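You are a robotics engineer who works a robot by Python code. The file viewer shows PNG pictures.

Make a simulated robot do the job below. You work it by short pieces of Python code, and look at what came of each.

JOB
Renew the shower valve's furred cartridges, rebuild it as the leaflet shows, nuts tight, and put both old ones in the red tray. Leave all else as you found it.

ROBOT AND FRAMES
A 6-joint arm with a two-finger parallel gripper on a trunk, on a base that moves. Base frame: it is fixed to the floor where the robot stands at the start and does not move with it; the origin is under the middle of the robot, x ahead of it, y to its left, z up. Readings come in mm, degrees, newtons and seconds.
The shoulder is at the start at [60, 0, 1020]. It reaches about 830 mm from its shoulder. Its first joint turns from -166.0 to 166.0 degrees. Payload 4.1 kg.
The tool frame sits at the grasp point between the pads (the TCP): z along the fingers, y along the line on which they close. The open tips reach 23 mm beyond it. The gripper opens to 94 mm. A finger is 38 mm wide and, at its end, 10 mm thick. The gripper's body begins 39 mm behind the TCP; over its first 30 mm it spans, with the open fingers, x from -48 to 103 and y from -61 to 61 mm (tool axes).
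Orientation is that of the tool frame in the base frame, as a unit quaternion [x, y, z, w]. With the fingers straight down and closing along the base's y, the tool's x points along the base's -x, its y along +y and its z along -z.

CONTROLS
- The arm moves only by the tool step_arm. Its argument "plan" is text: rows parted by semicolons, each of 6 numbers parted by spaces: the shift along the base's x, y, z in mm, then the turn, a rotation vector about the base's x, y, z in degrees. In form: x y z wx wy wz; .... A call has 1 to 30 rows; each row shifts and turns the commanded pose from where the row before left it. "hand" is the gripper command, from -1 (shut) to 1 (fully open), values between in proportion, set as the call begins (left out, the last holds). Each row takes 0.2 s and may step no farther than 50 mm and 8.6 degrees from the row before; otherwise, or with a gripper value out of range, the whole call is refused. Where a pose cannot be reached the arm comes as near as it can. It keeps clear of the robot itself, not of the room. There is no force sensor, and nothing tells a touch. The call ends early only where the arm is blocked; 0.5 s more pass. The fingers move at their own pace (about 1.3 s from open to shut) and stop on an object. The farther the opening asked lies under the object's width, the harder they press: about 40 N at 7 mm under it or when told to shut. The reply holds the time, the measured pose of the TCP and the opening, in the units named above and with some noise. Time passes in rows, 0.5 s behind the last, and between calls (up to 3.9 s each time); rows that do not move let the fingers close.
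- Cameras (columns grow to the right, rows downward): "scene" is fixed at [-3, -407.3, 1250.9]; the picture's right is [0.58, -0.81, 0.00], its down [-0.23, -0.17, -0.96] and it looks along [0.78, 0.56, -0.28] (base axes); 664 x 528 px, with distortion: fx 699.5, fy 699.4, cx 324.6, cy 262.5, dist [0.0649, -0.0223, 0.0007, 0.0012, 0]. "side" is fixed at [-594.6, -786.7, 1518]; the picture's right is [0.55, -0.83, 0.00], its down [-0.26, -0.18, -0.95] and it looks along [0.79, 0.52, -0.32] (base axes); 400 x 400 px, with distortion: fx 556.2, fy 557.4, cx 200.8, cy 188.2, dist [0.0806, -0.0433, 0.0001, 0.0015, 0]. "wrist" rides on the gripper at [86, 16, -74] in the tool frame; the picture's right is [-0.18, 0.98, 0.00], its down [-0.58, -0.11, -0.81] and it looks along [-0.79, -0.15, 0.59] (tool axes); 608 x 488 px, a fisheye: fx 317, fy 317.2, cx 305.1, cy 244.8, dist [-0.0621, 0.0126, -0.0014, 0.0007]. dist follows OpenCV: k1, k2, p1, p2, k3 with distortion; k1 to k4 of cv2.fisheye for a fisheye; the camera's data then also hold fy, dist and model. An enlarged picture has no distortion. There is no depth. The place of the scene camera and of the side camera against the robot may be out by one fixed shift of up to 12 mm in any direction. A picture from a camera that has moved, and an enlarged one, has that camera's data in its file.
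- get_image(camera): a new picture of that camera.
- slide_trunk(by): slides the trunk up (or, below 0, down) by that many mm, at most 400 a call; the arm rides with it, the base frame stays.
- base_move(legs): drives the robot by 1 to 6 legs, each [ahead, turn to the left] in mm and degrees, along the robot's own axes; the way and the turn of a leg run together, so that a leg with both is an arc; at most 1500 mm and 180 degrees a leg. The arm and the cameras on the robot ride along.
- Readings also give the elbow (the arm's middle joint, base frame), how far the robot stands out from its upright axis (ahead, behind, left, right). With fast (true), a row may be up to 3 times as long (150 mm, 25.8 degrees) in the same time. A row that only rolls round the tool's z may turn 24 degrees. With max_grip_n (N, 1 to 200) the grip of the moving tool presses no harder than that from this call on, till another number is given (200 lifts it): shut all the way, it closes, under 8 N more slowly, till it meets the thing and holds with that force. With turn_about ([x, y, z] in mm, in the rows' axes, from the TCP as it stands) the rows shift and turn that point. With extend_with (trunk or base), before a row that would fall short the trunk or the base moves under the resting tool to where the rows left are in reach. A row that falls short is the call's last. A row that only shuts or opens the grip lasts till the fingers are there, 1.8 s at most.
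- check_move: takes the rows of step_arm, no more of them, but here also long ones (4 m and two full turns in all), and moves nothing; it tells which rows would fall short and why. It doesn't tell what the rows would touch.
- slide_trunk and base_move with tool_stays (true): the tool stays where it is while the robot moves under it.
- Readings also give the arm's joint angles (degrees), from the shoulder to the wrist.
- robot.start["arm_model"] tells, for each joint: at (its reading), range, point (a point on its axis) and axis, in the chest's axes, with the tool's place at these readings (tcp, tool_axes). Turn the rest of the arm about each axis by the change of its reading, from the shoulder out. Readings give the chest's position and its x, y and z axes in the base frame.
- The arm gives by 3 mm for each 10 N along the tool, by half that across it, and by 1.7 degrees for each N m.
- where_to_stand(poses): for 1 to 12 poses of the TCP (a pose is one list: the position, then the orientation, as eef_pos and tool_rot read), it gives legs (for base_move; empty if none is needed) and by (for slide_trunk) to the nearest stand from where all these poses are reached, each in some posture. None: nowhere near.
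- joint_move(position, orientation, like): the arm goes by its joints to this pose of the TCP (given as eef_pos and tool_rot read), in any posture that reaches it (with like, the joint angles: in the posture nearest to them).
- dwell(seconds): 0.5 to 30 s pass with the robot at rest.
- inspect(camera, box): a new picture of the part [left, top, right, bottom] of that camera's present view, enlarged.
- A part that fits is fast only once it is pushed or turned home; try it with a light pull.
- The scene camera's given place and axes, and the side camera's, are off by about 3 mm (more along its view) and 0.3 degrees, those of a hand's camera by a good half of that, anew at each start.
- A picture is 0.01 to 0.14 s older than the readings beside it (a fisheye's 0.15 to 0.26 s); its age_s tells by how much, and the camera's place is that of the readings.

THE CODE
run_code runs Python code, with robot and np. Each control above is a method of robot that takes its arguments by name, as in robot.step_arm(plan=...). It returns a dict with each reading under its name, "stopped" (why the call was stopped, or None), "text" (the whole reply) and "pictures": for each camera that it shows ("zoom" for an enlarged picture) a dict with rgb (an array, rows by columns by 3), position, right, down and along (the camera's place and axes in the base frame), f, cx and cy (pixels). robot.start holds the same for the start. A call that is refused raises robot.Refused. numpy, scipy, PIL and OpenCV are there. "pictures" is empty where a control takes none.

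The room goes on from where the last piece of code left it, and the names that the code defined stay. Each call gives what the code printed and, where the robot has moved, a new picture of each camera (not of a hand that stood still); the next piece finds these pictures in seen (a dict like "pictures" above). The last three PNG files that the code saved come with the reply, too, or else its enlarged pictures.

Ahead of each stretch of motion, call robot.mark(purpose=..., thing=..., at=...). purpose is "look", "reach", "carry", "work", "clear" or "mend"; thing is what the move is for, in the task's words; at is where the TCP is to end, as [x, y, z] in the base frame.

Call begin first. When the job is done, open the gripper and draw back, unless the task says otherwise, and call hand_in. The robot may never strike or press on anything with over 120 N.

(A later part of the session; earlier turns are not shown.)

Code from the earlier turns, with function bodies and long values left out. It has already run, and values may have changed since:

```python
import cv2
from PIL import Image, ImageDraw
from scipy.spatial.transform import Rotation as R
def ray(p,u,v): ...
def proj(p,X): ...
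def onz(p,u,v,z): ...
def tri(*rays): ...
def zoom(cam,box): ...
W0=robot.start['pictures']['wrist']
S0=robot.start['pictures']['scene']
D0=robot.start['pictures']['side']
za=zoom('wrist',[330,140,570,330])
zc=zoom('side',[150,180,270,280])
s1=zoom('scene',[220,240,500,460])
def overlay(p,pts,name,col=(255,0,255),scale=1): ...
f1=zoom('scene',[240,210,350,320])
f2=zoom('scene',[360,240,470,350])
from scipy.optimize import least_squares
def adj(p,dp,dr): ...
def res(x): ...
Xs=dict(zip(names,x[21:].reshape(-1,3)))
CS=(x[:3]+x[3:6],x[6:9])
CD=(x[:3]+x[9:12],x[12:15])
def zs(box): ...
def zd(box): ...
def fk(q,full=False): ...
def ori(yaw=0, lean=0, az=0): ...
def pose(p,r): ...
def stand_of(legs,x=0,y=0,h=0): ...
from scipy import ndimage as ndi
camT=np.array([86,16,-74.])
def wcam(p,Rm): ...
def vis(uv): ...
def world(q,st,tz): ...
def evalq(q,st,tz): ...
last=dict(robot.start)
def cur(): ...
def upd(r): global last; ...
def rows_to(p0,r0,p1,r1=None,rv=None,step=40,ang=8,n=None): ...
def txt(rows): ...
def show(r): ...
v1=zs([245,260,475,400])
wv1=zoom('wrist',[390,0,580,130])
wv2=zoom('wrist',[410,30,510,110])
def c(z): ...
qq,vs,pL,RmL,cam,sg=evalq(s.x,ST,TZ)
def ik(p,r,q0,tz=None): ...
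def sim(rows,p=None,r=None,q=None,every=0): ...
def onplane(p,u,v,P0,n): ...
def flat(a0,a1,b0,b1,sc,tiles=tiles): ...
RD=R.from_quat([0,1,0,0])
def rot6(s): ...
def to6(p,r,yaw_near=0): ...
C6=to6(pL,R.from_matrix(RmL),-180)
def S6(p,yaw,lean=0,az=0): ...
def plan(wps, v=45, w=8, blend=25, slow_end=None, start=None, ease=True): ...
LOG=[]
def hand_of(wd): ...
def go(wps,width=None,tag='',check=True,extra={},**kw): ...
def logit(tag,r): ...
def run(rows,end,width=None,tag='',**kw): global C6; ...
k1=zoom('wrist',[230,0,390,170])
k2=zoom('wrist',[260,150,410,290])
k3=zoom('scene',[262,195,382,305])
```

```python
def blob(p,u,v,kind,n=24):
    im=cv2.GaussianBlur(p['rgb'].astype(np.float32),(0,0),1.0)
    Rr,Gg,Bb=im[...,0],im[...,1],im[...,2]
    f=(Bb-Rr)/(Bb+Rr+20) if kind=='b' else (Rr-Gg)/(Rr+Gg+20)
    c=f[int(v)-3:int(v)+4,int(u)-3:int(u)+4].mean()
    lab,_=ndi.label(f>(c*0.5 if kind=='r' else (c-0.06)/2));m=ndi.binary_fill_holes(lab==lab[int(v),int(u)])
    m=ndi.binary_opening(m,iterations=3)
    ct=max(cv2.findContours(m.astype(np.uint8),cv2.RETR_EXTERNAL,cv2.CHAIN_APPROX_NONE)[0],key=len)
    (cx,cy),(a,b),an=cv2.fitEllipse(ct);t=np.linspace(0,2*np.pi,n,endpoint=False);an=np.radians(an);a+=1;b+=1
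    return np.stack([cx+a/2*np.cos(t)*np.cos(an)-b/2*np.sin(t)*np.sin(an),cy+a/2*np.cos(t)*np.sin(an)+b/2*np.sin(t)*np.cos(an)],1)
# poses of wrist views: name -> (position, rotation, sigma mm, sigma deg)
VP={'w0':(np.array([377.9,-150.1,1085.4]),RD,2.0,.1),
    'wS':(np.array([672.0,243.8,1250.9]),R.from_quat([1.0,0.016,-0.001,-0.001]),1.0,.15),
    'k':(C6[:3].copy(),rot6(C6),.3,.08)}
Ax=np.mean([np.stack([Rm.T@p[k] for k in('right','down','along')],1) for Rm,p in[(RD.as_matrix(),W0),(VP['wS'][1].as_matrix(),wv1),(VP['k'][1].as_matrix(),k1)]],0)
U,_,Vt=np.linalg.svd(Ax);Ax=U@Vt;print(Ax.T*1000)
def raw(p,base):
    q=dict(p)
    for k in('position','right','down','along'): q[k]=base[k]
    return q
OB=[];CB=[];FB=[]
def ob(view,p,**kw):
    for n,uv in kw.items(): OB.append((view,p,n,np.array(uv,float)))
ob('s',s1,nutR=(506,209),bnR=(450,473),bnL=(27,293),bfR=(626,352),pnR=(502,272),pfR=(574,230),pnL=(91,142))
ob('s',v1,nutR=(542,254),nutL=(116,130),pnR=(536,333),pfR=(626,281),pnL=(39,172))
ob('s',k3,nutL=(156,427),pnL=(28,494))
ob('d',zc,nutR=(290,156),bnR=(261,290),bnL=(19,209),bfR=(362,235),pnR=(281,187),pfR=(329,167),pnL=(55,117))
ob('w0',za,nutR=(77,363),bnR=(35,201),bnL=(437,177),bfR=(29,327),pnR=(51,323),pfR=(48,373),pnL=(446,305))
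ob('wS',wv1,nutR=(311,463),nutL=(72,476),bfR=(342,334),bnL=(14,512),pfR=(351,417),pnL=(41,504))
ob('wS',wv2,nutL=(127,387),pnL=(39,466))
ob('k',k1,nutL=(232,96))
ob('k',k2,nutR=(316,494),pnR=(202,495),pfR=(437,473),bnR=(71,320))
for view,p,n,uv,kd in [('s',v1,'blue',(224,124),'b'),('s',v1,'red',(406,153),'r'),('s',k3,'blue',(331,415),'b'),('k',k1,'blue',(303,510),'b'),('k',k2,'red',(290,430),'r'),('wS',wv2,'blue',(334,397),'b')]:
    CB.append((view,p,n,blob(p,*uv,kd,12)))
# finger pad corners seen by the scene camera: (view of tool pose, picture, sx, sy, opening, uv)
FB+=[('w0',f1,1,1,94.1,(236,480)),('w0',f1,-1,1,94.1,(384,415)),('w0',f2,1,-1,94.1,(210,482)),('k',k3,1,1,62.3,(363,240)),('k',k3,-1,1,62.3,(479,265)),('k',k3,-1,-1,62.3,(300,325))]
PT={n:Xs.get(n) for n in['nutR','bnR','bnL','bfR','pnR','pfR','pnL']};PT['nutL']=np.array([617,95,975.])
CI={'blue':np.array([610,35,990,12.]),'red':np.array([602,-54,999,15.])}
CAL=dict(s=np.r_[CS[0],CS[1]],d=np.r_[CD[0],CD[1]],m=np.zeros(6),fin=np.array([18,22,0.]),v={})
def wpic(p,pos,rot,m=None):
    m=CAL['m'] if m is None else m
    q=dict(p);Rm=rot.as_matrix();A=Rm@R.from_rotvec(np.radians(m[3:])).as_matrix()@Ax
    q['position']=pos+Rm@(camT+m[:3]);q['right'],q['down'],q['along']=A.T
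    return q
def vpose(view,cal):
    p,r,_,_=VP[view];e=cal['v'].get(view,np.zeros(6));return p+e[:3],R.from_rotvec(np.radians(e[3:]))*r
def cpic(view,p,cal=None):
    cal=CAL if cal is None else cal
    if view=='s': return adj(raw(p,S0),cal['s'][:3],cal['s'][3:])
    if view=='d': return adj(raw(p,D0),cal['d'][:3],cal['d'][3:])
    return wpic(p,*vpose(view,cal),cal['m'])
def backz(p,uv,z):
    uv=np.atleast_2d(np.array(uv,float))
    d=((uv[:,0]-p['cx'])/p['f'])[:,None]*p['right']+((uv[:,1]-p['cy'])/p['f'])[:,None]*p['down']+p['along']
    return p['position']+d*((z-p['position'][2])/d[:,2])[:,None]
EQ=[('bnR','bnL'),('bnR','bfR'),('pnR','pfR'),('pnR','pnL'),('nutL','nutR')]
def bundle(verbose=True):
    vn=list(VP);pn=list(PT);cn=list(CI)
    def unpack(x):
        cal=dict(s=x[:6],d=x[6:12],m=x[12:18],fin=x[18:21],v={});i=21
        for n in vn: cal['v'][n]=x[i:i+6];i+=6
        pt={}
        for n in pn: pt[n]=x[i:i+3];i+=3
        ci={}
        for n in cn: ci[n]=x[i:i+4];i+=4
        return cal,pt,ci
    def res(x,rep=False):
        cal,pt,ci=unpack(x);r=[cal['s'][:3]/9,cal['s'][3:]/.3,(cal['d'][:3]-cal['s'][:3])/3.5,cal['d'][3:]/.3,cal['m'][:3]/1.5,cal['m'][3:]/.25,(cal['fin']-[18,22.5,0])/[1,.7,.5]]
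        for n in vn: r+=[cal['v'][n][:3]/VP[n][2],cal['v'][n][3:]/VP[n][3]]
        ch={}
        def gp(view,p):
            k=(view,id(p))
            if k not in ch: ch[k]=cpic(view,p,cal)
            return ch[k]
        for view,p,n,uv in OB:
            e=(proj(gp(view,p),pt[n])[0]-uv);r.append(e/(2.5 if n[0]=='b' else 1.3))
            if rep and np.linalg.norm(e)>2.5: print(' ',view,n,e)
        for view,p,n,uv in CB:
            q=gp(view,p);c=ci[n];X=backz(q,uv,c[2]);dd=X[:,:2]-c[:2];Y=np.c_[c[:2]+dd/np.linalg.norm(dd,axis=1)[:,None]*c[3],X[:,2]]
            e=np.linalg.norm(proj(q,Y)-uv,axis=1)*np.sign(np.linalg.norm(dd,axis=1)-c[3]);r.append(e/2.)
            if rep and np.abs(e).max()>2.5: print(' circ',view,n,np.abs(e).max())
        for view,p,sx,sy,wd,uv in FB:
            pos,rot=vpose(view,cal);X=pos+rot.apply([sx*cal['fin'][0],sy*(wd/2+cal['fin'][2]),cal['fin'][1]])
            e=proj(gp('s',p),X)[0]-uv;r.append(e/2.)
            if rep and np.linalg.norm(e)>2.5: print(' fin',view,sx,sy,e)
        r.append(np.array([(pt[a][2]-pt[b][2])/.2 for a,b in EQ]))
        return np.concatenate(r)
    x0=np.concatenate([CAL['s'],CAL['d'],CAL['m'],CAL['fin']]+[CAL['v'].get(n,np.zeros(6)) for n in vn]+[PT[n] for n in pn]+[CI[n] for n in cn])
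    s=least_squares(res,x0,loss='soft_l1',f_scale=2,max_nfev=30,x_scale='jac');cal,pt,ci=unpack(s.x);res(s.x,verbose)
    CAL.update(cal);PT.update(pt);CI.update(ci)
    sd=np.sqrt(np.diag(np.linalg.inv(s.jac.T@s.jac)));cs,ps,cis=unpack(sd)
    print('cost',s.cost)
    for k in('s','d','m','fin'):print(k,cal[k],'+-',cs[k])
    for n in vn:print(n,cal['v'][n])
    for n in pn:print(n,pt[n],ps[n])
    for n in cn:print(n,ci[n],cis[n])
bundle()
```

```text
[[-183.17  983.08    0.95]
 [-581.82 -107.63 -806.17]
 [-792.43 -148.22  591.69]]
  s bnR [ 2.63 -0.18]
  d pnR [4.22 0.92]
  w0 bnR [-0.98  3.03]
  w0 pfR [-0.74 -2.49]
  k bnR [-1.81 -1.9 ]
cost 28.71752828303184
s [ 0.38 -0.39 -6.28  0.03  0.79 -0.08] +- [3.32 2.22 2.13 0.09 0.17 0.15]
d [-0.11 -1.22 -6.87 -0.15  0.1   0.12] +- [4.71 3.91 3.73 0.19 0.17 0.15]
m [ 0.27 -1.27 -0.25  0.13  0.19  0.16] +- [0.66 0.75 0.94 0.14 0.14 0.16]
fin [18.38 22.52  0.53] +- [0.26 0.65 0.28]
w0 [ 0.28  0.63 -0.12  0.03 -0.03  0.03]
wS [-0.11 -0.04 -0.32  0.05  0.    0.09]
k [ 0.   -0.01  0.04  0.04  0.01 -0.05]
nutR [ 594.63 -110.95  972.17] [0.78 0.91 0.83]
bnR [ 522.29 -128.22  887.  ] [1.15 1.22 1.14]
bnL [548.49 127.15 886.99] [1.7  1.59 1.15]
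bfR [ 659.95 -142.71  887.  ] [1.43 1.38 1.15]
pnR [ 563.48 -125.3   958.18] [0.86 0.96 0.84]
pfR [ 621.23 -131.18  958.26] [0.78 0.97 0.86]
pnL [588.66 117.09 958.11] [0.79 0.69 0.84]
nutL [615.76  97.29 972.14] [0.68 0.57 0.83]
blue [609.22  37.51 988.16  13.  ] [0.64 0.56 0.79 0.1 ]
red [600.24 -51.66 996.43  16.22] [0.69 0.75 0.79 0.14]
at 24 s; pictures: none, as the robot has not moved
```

```python
def circ(c,z,r,n=48,ph=0): t=np.linspace(0,2*np.pi,n+1)+np.radians(ph);return np.c_[c[0]+r*np.cos(t),c[1]+r*np.sin(t),np.full(n+1,z)]
def draw(p,lines,name,scale=1.5,gain=1.0):
    im=Image.fromarray(np.clip(p['rgb']*float(gain),0,255).astype(np.uint8));im=im.resize((int(im.width*scale),int(im.height*scale)),Image.BICUBIC);d=ImageDraw.Draw(im)
    for L in lines:
        uv=(proj(p,L)+.5)*scale-.5
        if len(uv)==1: u,v=uv[0];d.line([u-4,v,u+4,v],fill=(255,0,255));d.line([u,v-4,u,v+4],fill=(255,0,255))
        else: d.line([tuple(a) for a in uv],fill=(0,255,255),width=1)
    im.save(name)
def SZ(box): return cpic('s',zoom('scene',box))
def SZat(X,half=55):
    u,v=proj(cpic('s',S0)|dict(model='radial'),X)[0];u=int(np.clip(u,half,664-half));h=int(half*528/664);v=int(np.clip(v,h,528-h))
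    return SZ([u-half,v-h,u+half,v+h])
def side(p,c,uv):
    # point on the vertical plane through axis c facing the camera: (lateral offset, z)
    n=np.r_[np.array(c[:2])-p['position'][:2],0];n/=np.linalg.norm(n);X=onplane(p,*uv,np.r_[c[:2],900],n)
    return np.array([(X[:2]-c[:2])@[n[1],-n[0]],X[2]])
O=(PT['nutL']+PT['nutR'])[:2]/2;ea=(PT['nutL']-PT['nutR'])[:2];print(np.linalg.norm(ea));ea/=np.linalg.norm(ea);eb=np.array([ea[1],-ea[0]])
def V(a,b,z): return np.r_[O+a*ea+b*eb,z]
for n in('blue','red'):print(n,(CI[n][:2]-O)@ea,(CI[n][:2]-O)@eb)
q1=SZat(V(70,0,945),60);q2=SZat(V(-70,0,945),65);q3=SZat(PT['bnR'],40)
cb,cr=CI['blue'],CI['red']
draw(q1,[circ(cb,985,18),circ(cb,958.5,18),circ(PT['nutL'],972,12.4),circ(PT['nutL'],962,12.4),circ(cb,930,23),circ(cb,950,23),circ(PT['nutL'],887,6)],'a.png',gain=1.3)
draw(q2,[circ(cr,993,21),circ(cr,966.5,21),circ(cr,958.2,16),circ(PT['nutR'],972,12.4),circ(PT['nutR'],962,12.4),circ(cr,930,27),circ(PT['nutR'],887,6)],'b.png',gain=1.3)
draw(q3,[PT['bnR'][None]-[0,0,k] for k in(0,3,6,9)],'c.png',gain=1.5)
```

```text
209.3130799971464
blue 44.52267357429229 -0.47509416995248893
red -45.09674889046602 -0.40934821262770926
at 24 s; pictures: a.png, b.png, c.png
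```

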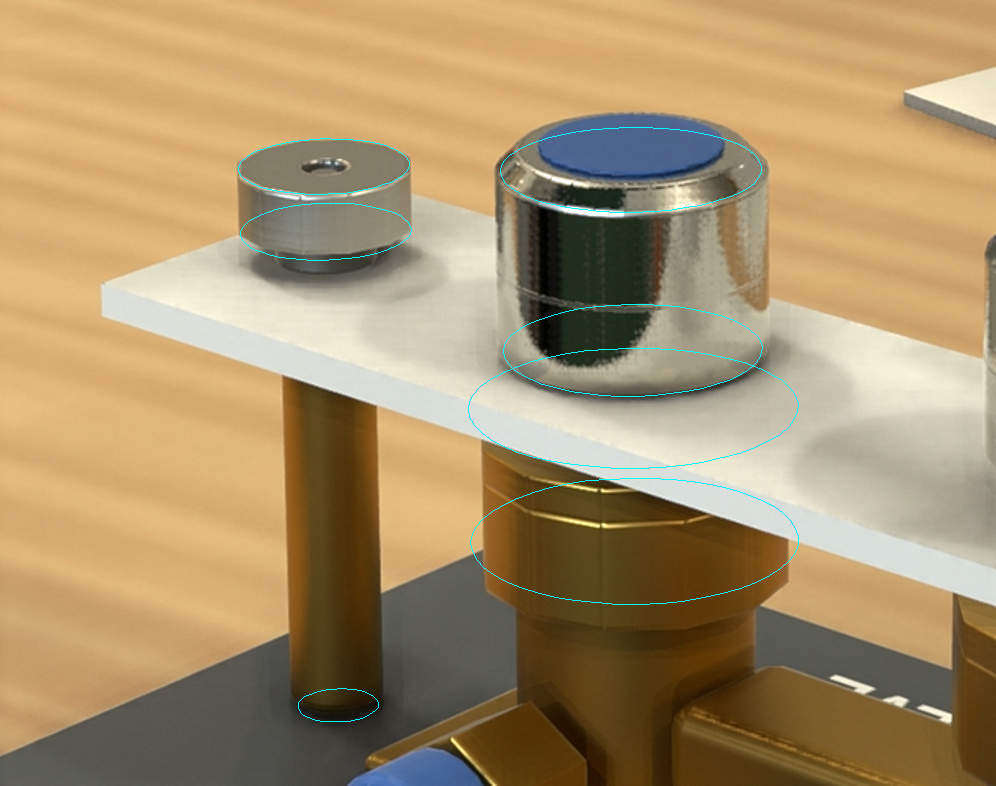

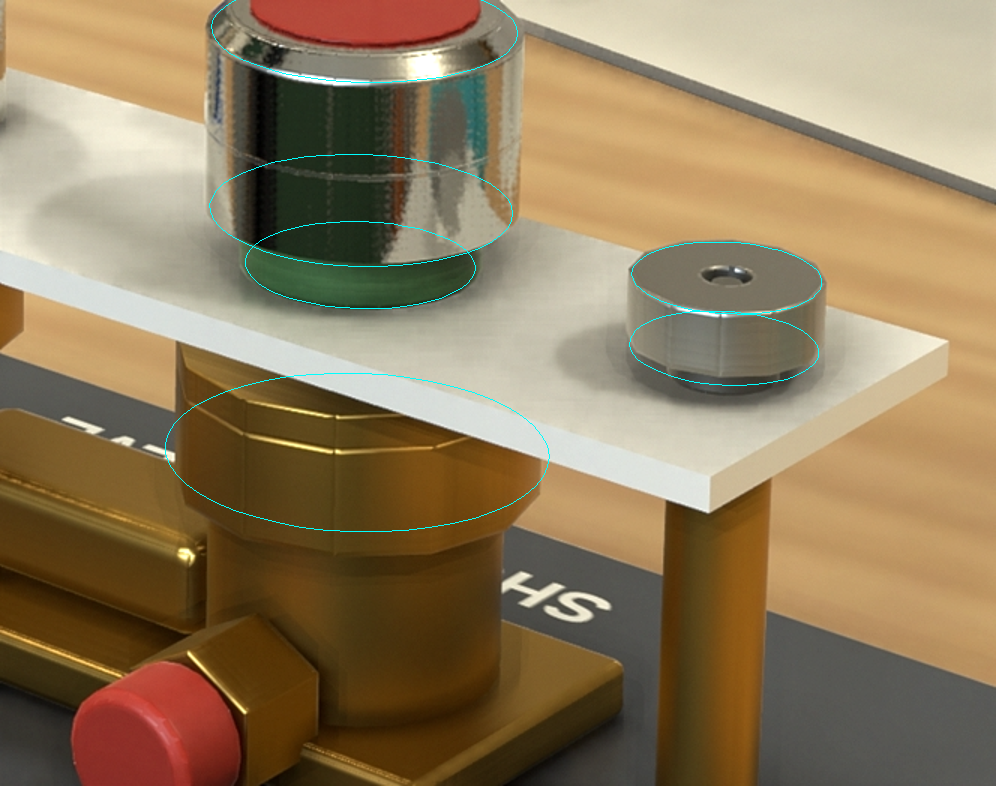

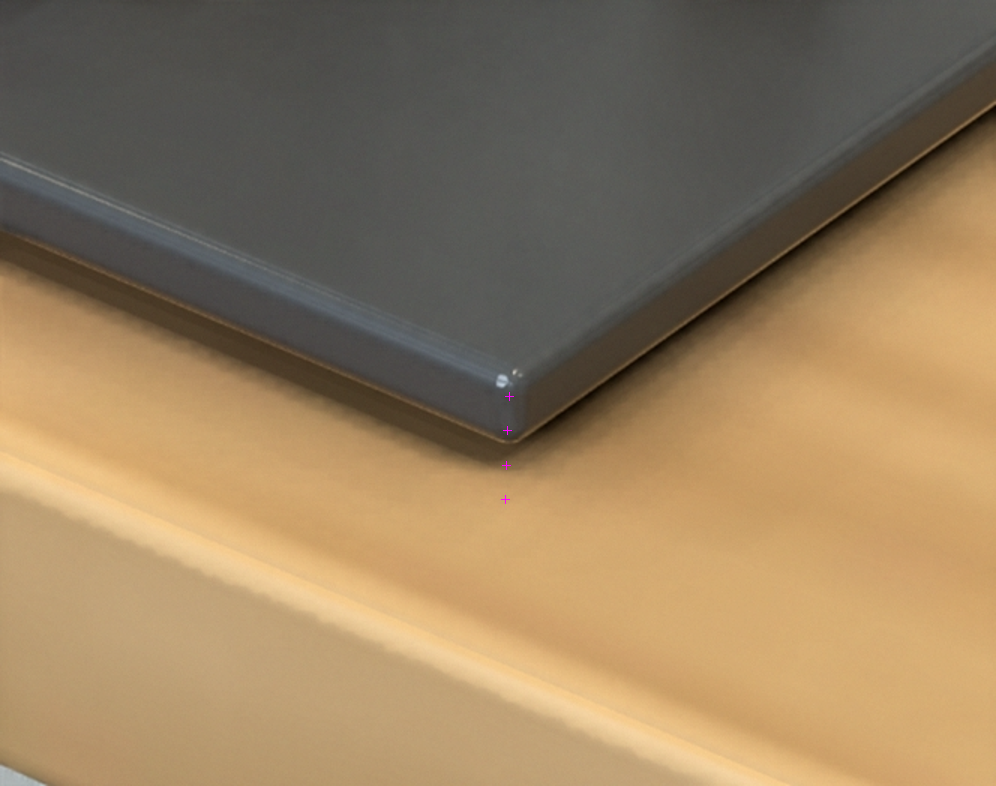

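```python
YAW=-95.8;ZT=881.0
def grip(width,tag='',n=1,**kw): return run([np.zeros(6)]*n,C6,width,tag,**kw)
def L3(p): return [round(float(v),1) for v in p[:3]]
AX={'cold':V(44.8,0,0)[:2],'hot':V(-44.8,0,0)[:2],'L':PT['nutL'][:2].copy(),'R':PT['nutR'][:2].copy()}
def at(n,z,yaw=None): return S6(np.r_[AX[n],z],YAW if yaw is None else yaw)
robot.mark(purpose='reach',thing='blue knob',at=L3(at('cold',987)))
go([at('cold',1020),at('cold',987)],tag='down')
grip(0,'shut')
g1=cpic('k',zoom('wrist',[220,90,420,290]))
robot.mark(purpose='work',thing='blue knob',at=L3(at('cold',1015)))
go([at('cold',1015)],v=5,tag='pull')
q=SZat(V(45,0,975),70)
```

```text
down t25.5 cmd [609.72  37.74 987.   -95.8 ] err [ 0.98 -1.64  0.8   0.37  0.    0.  ] camerr [2.72 0.36 2.1 ] w 62.3 J7 42.4
shut t27.6 cmd [609.72  37.74 987.   -95.8 ] err [ 1.18 -0.34  0.5   0.37  0.01  0.16] camerr [3.51 0.07 3.56] w 37.2 J7 42.5
pull t29.8 cmd [ 609.72   37.74 1015.    -95.8 ] err [ 0.28  0.06 -0.5   0.37  0.01  0.16] camerr [ 2.21 -0.13  1.16] w 37.2 J7 42.4
at 30 s; pictures: scene, wrist, side, 118_zoom.png, 121_zoom.png
```

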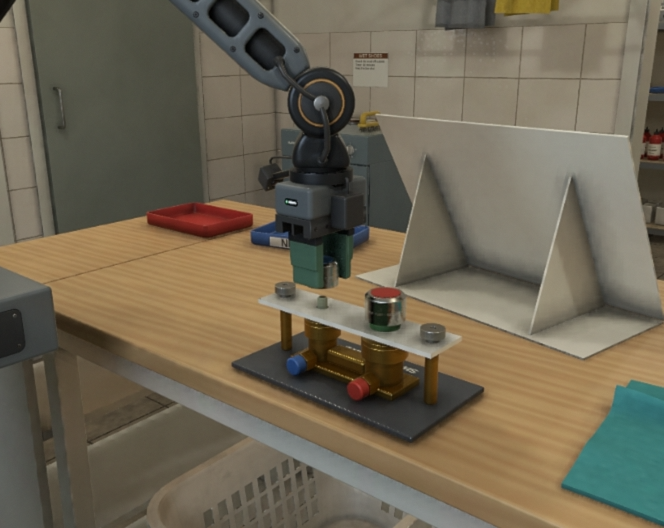

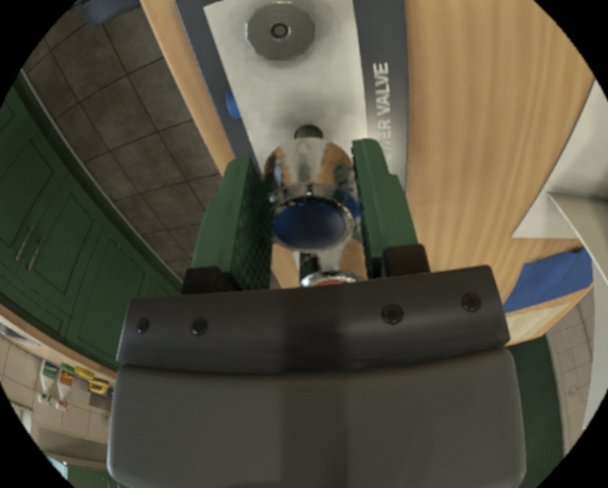

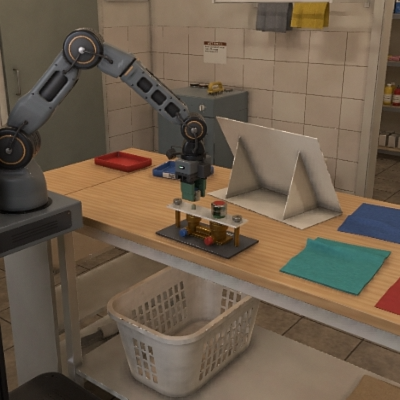

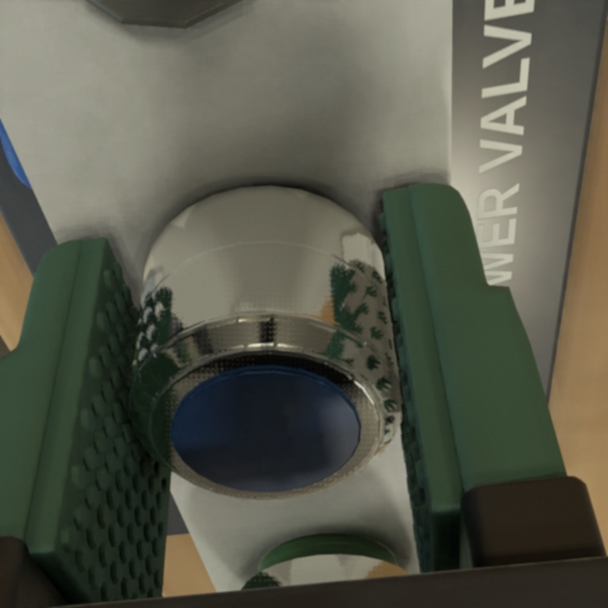

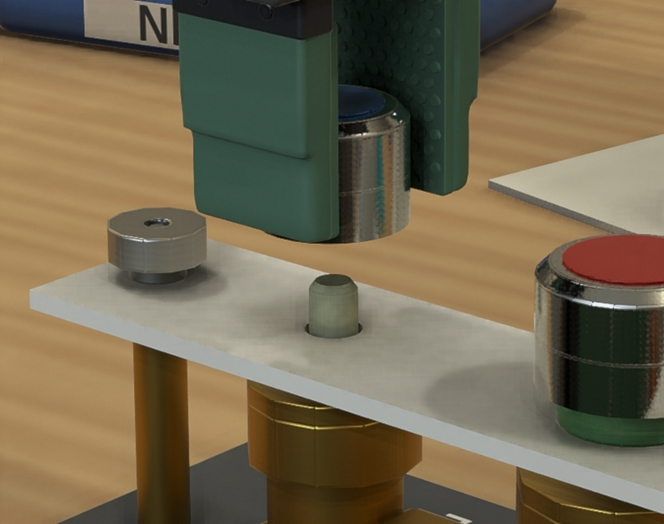

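```python
def WZ(box): return wpic(zoom('wrist',box),C6[:3],rot6(C6))
def fitcirc(p,uv,z):
    X=backz(p,uv,z)[:,:2];A=np.c_[2*X,np.ones(len(X))];s=np.linalg.lstsq(A,(X**2).sum(1),rcond=None)[0]
    return np.r_[s[:2],z,np.sqrt(s[2]+s[:2]@s[:2])]
def fitcirc_r(p,uv,rad,z0):
    s=least_squares(lambda z:fitcirc(p,uv,z[0])[3]-rad,[z0]);return fitcirc(p,uv,s.x[0])
g2=WZ([220,90,420,290])
print(np.abs(g1['rgb'].astype(int)-g2['rgb']).mean())
Image.fromarray(np.hstack([g1['rgb'],g2['rgb']])).save('a.png')
PK={'blue':V(300,-40,0)[:2],'red':V(300,40,0)[:2],'ring':V(245,75,0)[:2],'tL':V(245,-55,0)[:2],'tR':V(245,10,0)[:2],'capC':V(185,-50,0)[:2],'capH':V(185,35,0)[:2]}
def pk(n,z,yaw=None): return S6(np.r_[PK[n],z],YAW if yaw is None else yaw)
robot.mark(purpose='carry',thing='blue knob',at=L3(pk('blue',909)))
go([at('cold',1035),pk('blue',1000),pk('blue',909)],tag='park',blend=[20,60],slow_end=5)
q=SZat(np.r_[PK['blue'],900],55);Image.fromarray(q['rgb']).save('b.png')
g3=WZ([220,90,420,290]);Image.fromarray(g3['rgb']).save('c.png')
```

```text
20.621804305170823
park t32.9 cmd [595.68 295.68 909.   -95.8 ] err [1.32 1.22 1.2  0.37 0.01 0.16] camerr [1.85 0.23 1.26] w 37.2 J7 72.2
at 33 s; pictures: scene, wrist, side, a.png, b.png, c.png
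```

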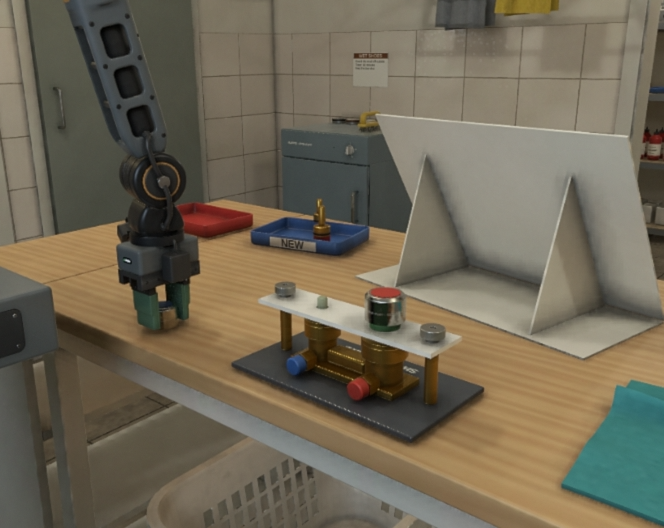

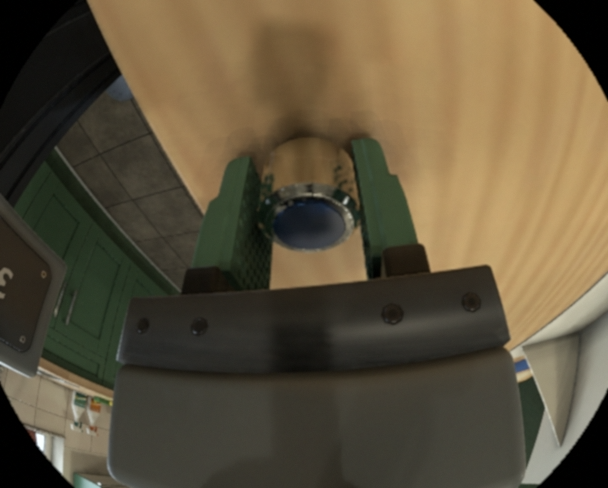

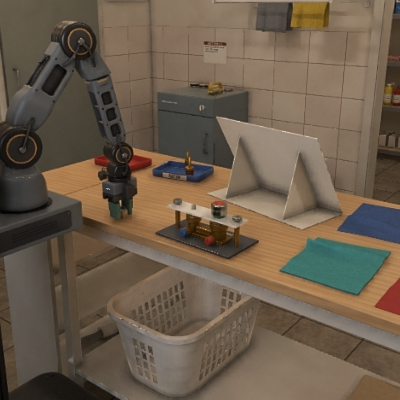

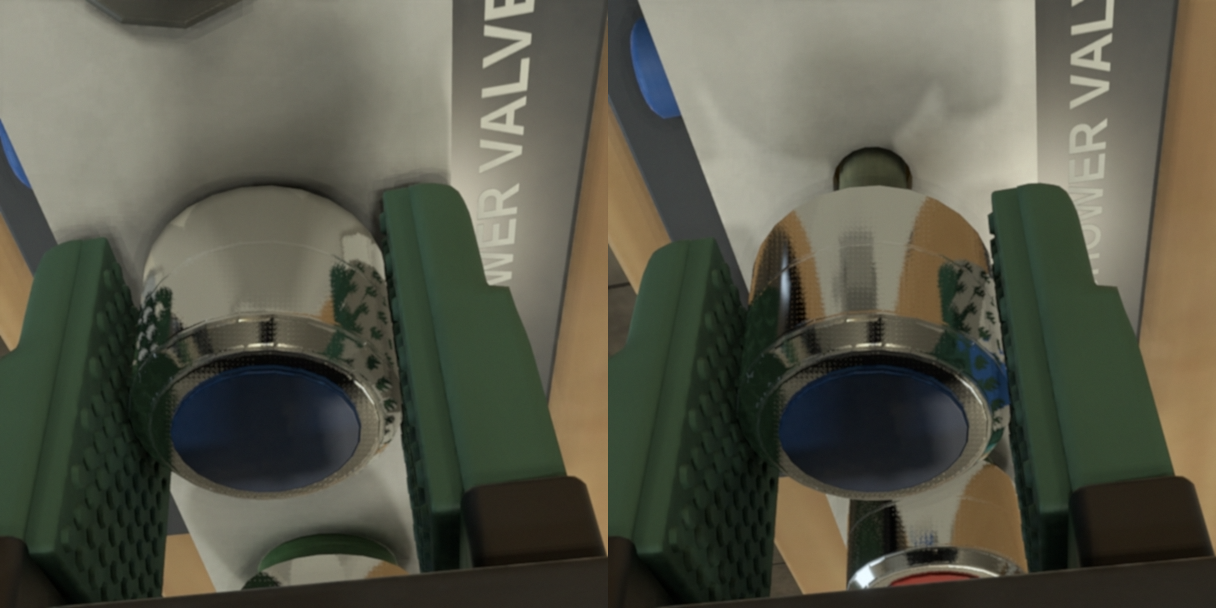

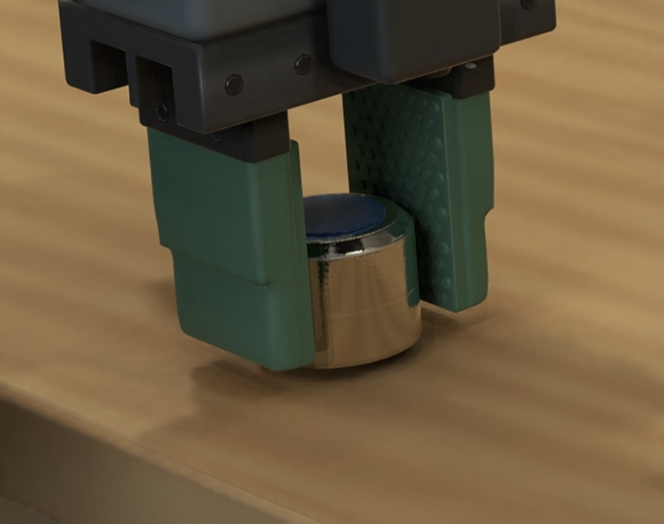

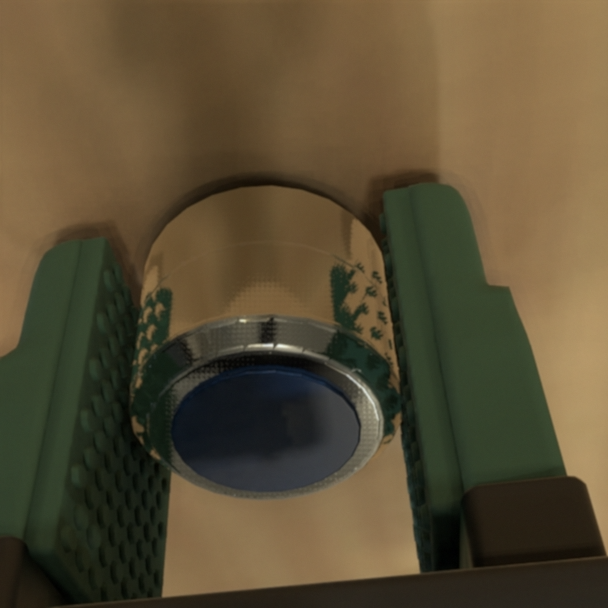

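```python
robot.mark(purpose='clear',thing='blue knob',at=L3(pk('blue',960)))
grip(60,'open')
qb=SZat(np.r_[PK['blue'],900],55);g4=WZ([220,90,420,290])
robot.mark(purpose='reach',thing='red knob',at=L3(at('hot',1030)))
go([pk('blue',1010),at('hot',1050),at('hot',1030)],tag='pre red',blend=[60,20])
h1=zoom('wrist',[230,60,390,220]);h0=zoom('wrist',[220,0,380,110]);VP['h']=(C6[:3].copy(),rot6(C6),.3,.08)
qc=SZat(np.r_[PK['blue'],900],55)
Image.fromarray(np.hstack([q['rgb'][100:450,200:550],qb['rgb'][100:450,200:550],qc['rgb'][100:450,200:550]])).resize((1575,525),Image.BICUBIC).save('a.png')
Image.fromarray(np.hstack([h0['rgb'],h1['rgb']])).save('b.png')
cbp=fitcirc_r(qc,blob(qc,335,213,'b'),13.0,910);print(cbp,fitcirc(qc,blob(qc,335,213,'b'),910.2))
```

```text
open t33.7 cmd [595.68 295.68 909.   -95.8 ] err [1.32 1.22 1.4  0.37 0.   0.  ] camerr [1.95 0.22 1.4 ] w 60.0 J7 72.2
pre red t36.7 cmd [ 600.67  -51.4  1030.    -95.8 ] err [-0.57 -1.9   1.9   0.37  0.01  0.16] camerr [0.55 0.01 2.36] w 60.0 J7 35.8
[562.83 258.71 926.21  13.  ] [591.25 292.21 910.2   13.65]
at 37 s; pictures: scene, wrist, side, a.png, b.png
```

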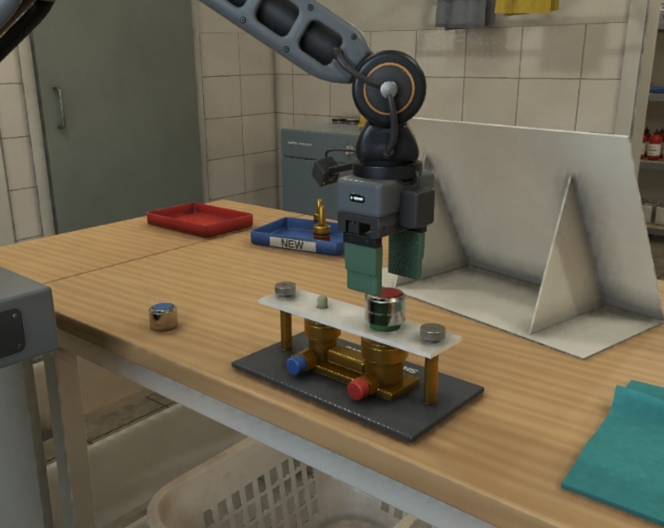

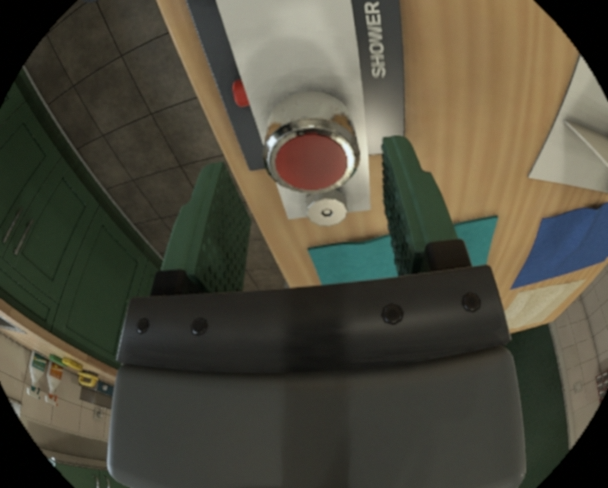

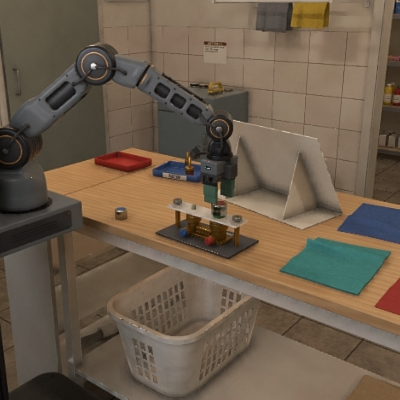

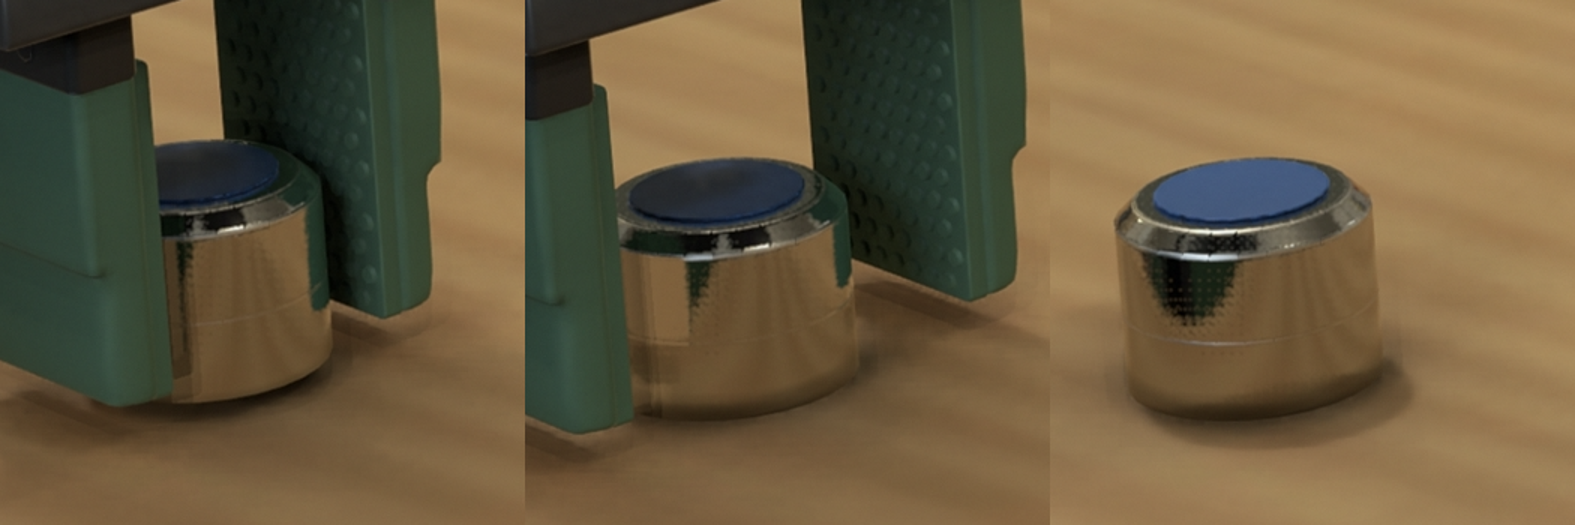

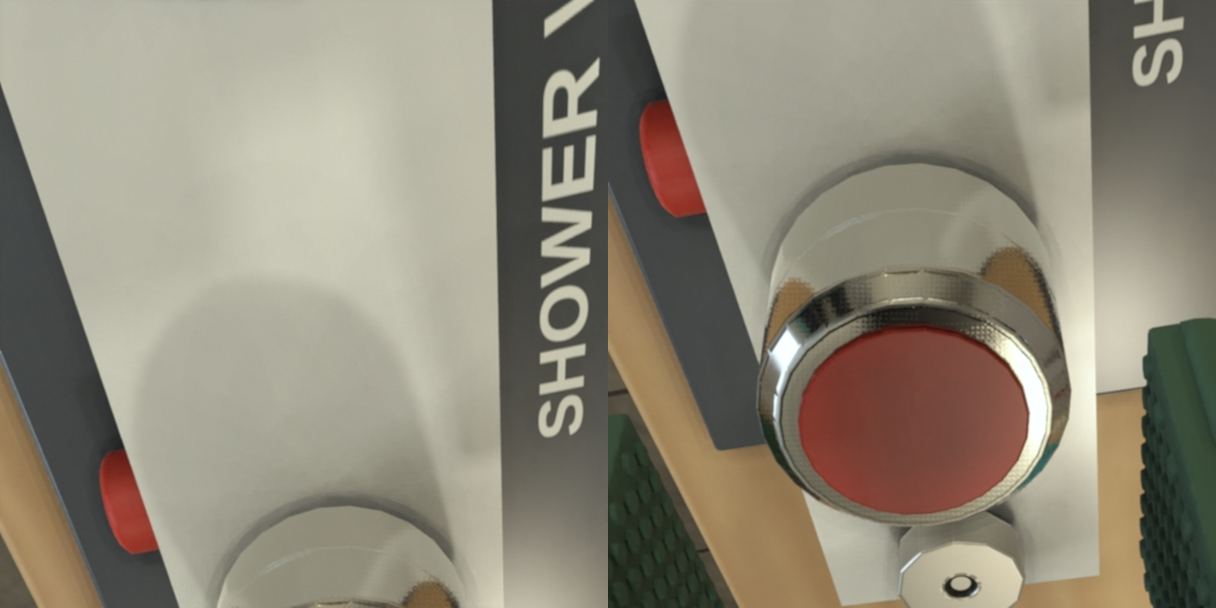

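```python
ZT=877.6
def snap(p,c,z,r,n=32,rng=8,arc=None,sig=1.0):
    # edge points near the projected circle, robust ellipse
    t=np.linspace(0,2*np.pi,n,endpoint=False) if arc is None else np.radians(np.linspace(*arc,n))
    X=lambda rr:np.c_[c[0]+rr*np.cos(t),c[1]+rr*np.sin(t),np.full(n,z)]
    uv=proj(p,X(r));tg=proj(p,np.c_[c[0]+r*np.cos(t+.01),c[1]+r*np.sin(t+.01),np.full(n,z)])-uv
    nn=np.c_[tg[:,1],-tg[:,0]];nn/=np.linalg.norm(nn,axis=1)[:,None]
    im=cv2.GaussianBlur(p['rgb'].astype(np.float32),(0,0),sig);s=np.arange(-rng,rng+.01,.25);out=[]
    for a,b in zip(uv,nn):
        pts=a+s[:,None]*b;pr=np.stack([ndi.map_coordinates(im[...,k],[pts[:,1],pts[:,0]],order=1,mode='nearest') for k in range(3)],1)
        g=np.linalg.norm(pr[4:]-pr[:-4],axis=1);out.append(pts[2+np.argmax(g)])
    return np.array(out)
VP['g4']=(pk('blue',909)[:3],rot6(pk('blue',909)),.5,.1)
ob('h',h1,nutR=(352,583),pnR=(234,605),pfR=(491,574))
e1=snap(cpic('h',h1),CI['red'],CI['red'][2],16.2,n=16,rng=8);e2=snap(g4,PK['blue'],907.4,13,n=16,rng=9)
draw(cpic('h',h1),[backz(cpic('h',h1),[e],990) for e in e1]+[circ(CI['red'],CI['red'][2],16.2)],'a.png',gain=1.2)
draw(g4,[backz(g4,[e],900) for e in e2]+[circ(PK['blue'],907.4,13)],'b.png',gain=1.5)
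```

```text
at 37 s; pictures: a.png, b.png
```

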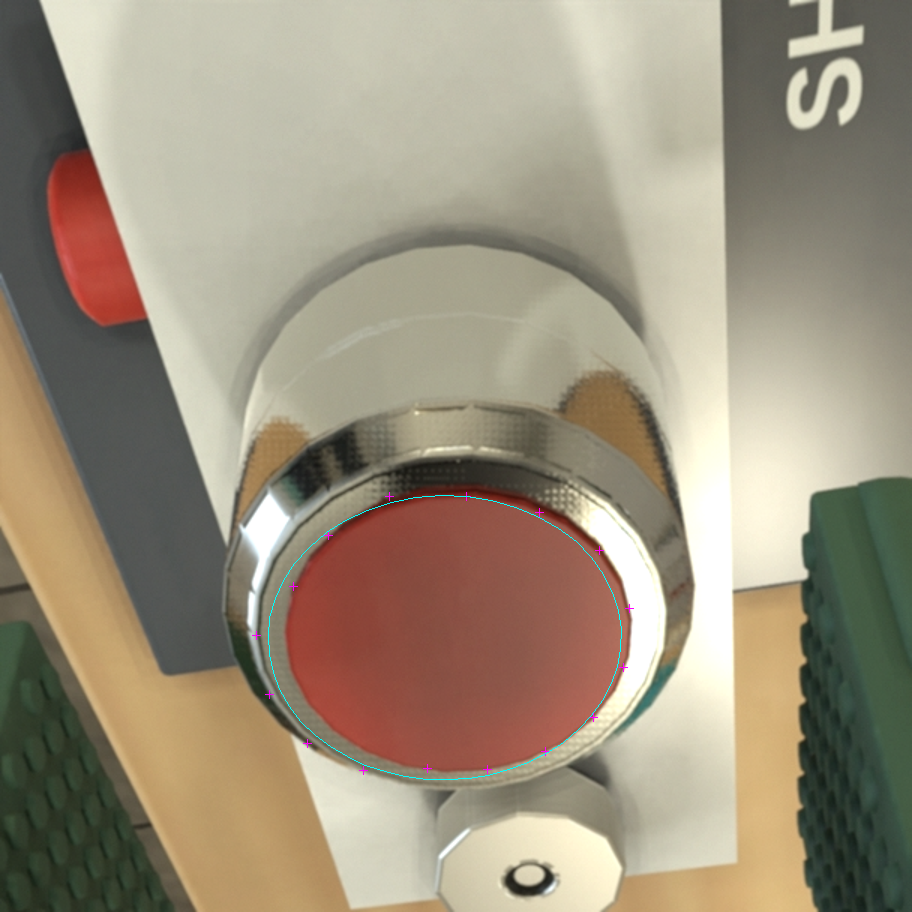

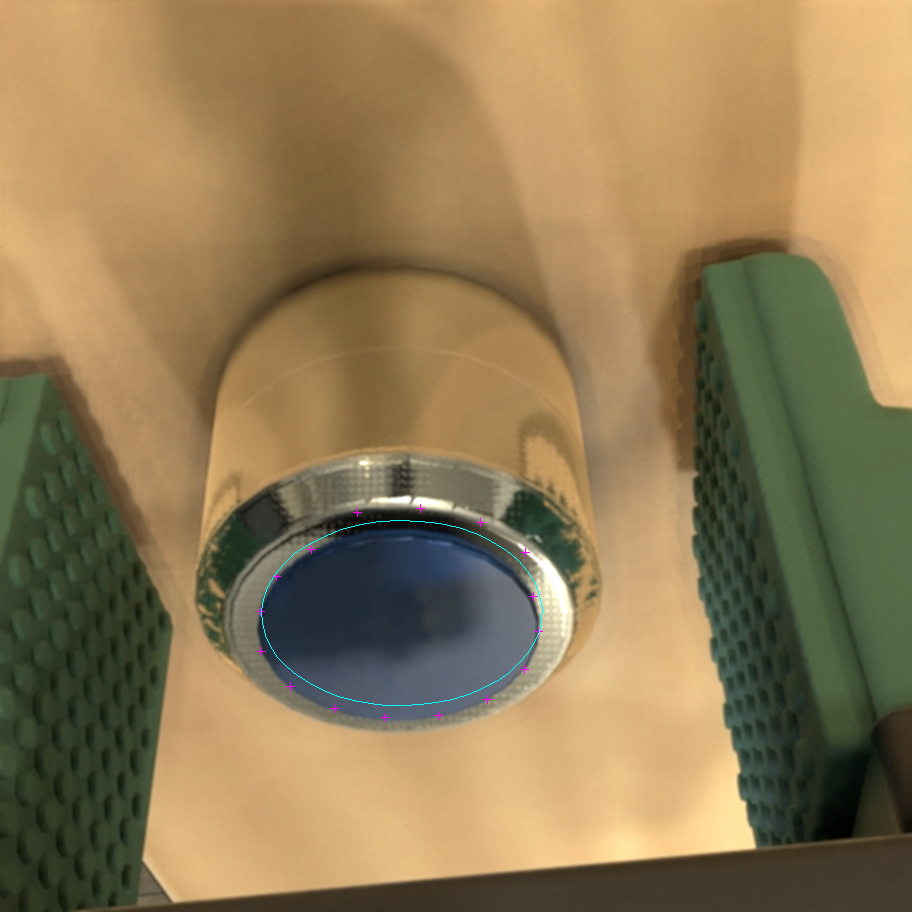

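```python
def picpose(p):
    A=np.stack([p['right'],p['down'],p['along']],1);r=R.from_matrix(A@Ax.T)
    return np.array(p['position'])-r.apply(camT),r
VP['w0']=picpose(W0)+(.7,.05);VP['wS']=picpose(wv1)+(.2,.03);VP['k']=picpose(k1)+(.15,.03);VP['h']=picpose(h1)+(.15,.03)
del VP['g4'];CAL['v']={}
def ell(cx,cy,a,b,n=12,an=0):
    t=np.linspace(0,2*np.pi,n,endpoint=False);an=np.radians(an)
    return np.stack([cx+a*np.cos(t)*np.cos(an)-b*np.sin(t)*np.sin(an),cy+a*np.cos(t)*np.sin(an)+b*np.sin(t)*np.cos(an)],1)
CB.append(('h',h1,'red',ell(458/1.5,632/1.5,172/1.5,138/1.5,an=-3)))
import inspect as _i
bundle()
for l in LOG: print(l['tag'],l['meas'][:3]-l['cmd'][:3],l['cam']-l['cmd'][:3])
```

```text
s bnR [ 2.47 -0.45]
  d pnR [4.32 0.8 ]
  w0 bnR [-0.91  3.43]
  k bnR [-1.95 -1.57]
 circ s blue 2.605533008762945
 circ k red 2.521763806331159
cost 51.270919525675865
s [ 0.09 -0.25 -6.02  0.02  0.53 -0.16] +- [2.21 1.46 1.64 0.08 0.14 0.1 ]
d [-0.03 -1.05 -6.19 -0.13  0.02  0.08] +- [3.96 3.44 3.49 0.18 0.16 0.14]
m [-0.73 -1.81 -0.98  0.02  0.25  0.22] +- [0.49 0.59 0.88 0.1  0.11 0.1 ]
fin [18.51 22.68  0.58] +- [0.26 0.66 0.25]
w0 [ 0.43  0.77  0.86  0.01 -0.02  0.02]
wS [-0.09  0.01  0.02  0.    0.01 -0.  ]
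k [ 0.08  0.07 -0.55  0.04 -0.   -0.01]
h [-0.05 -0.11  0.33 -0.02  0.   -0.  ]
nutR [ 596.02 -111.44  974.87] [0.5  0.6  0.82]
bnR [ 523.97 -128.75  889.6 ] [0.91 0.93 1.07]
bnL [550.44 126.61 889.59] [1.56 1.45 1.08]
bfR [ 661.67 -143.36  889.61] [1.3  1.15 1.08]
pnR [ 565.2  -125.83  960.83] [0.55 0.62 0.82]
pfR [ 622.86 -131.76  960.94] [0.47 0.63 0.83]
pnL [590.47 116.48 960.77] [0.54 0.49 0.82]
nutL [617.58  96.76 974.86] [0.45 0.38 0.82]
blue [610.86  36.84 990.96  13.03] [0.42 0.39 0.79 0.09]
red [601.76 -52.51 999.24  15.9 ] [0.46 0.49 0.79 0.1 ]
pre blue [-0.5 -0.5  1. ] [1.9  0.35 3.31]
down [ 0.98 -1.64  0.8 ] [2.72 0.36 2.1 ]
shut [ 1.18 -0.34  0.5 ] [3.51 0.07 3.56]
pull [ 0.28  0.06 -0.5 ] [ 2.21 -0.13  1.16]
park [1.32 1.22 1.2 ] [1.85 0.23 1.26]
open [1.32 1.22 1.4 ] [1.95 0.22 1.4 ]
pre red [-0.57 -1.9   1.9 ] [0.55 0.01 2.36]
at 37 s; pictures: none, as the robot has not moved
```

```python
OFF=np.array([2.0,.2,2.2]);C6[:3]+=OFF
PK['blue']=PK['blue']+[1.9,.2]
def setframe():
    global O,ea,eb
    O=(PT['nutL']+PT['nutR'])[:2]/2;ea=(PT['nutL']-PT['nutR'])[:2];ea/=np.linalg.norm(ea);eb=np.array([ea[1],-ea[0]])
    AX.update({'cold':V(44.85,0,0)[:2],'hot':V(-44.85,0,0)[:2],'L':PT['nutL'][:2].copy(),'R':PT['nutR'][:2].copy()})
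setframe();print(AX);ZT=879.5;ZP=960.9
def WZ(box):
    p=zoom('wrist',box);return wpic(p,*picpose(p))
def true6():
    p=robot.get_image(camera='wrist')['pictures']['wrist'];return to6(*picpose(p),C6[3])
def logit(tag,r):
    m=to6(*cur(),C6[3]);t6=true6()
    LOG.append(dict(tag=tag,cmd=C6.copy(),meas=m,cam=t6,J=r['joint angles'],w=r['grip_width'],t=r['t']))
    print('%s t%.1f cmd'%(tag,r['t']),C6[:4],'pic-cmd',t6-C6,'read-cmd',(m-C6)[:4],'w',r['grip_width'],'J7',r['joint angles'][6])
def E(): e=np.zeros(6);e[:2]=(true6()-C6)[:2];return e
e=E();print(e)
GR={}
robot.mark(purpose='reach',thing='red knob',at=L3(at('hot',997)))
go([at('hot',997)-e],tag='down')
grip(0,'shut');GR['red']=WZ([220,90,420,290])
robot.mark(purpose='work',thing='red knob',at=L3(at('hot',1025)))
go([at('hot',1025)-e],v=6,tag='pull')
g2=WZ([220,90,420,290]);q=SZat(V(-45,0,980),70)
Image.fromarray(np.hstack([GR['red']['rgb'],g2['rgb']])).save('a.png');Image.fromarray(q['rgb']).save('b.png')
```

```text
{'cold': array([611.42,  37.28]), 'hot': array([602.18, -51.95]), 'L': array([617.58,  96.76]), 'R': array([ 596.02, -111.44])}
[-1.22 -0.13  0.    0.    0.    0.  ]
down t37.8 cmd [603.4  -51.82 997.   -95.8 ] pic-cmd [-0.66 -0.73 -0.72  0.26 -0.   -0.05] read-cmd [-3.3  -0.88 -2.8   0.37] w 60.0 J7 35.8
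shut t39.3 cmd [603.4  -51.82 997.   -95.8 ] pic-cmd [-0.57 -0.64 -1.01  0.26 -0.01 -0.05] read-cmd [-3.1  -0.78 -3.    0.37] w 43.0 J7 35.8
pull t40.8 cmd [ 603.4   -51.82 1025.    -95.8 ] pic-cmd [ 0.05  0.37 -0.73  0.3   0.02 -0.02] read-cmd [-2.   -0.78 -1.3   0.37] w 43.0 J7 35.9
at 41 s; pictures: scene, wrist, side, a.png, b.png
```

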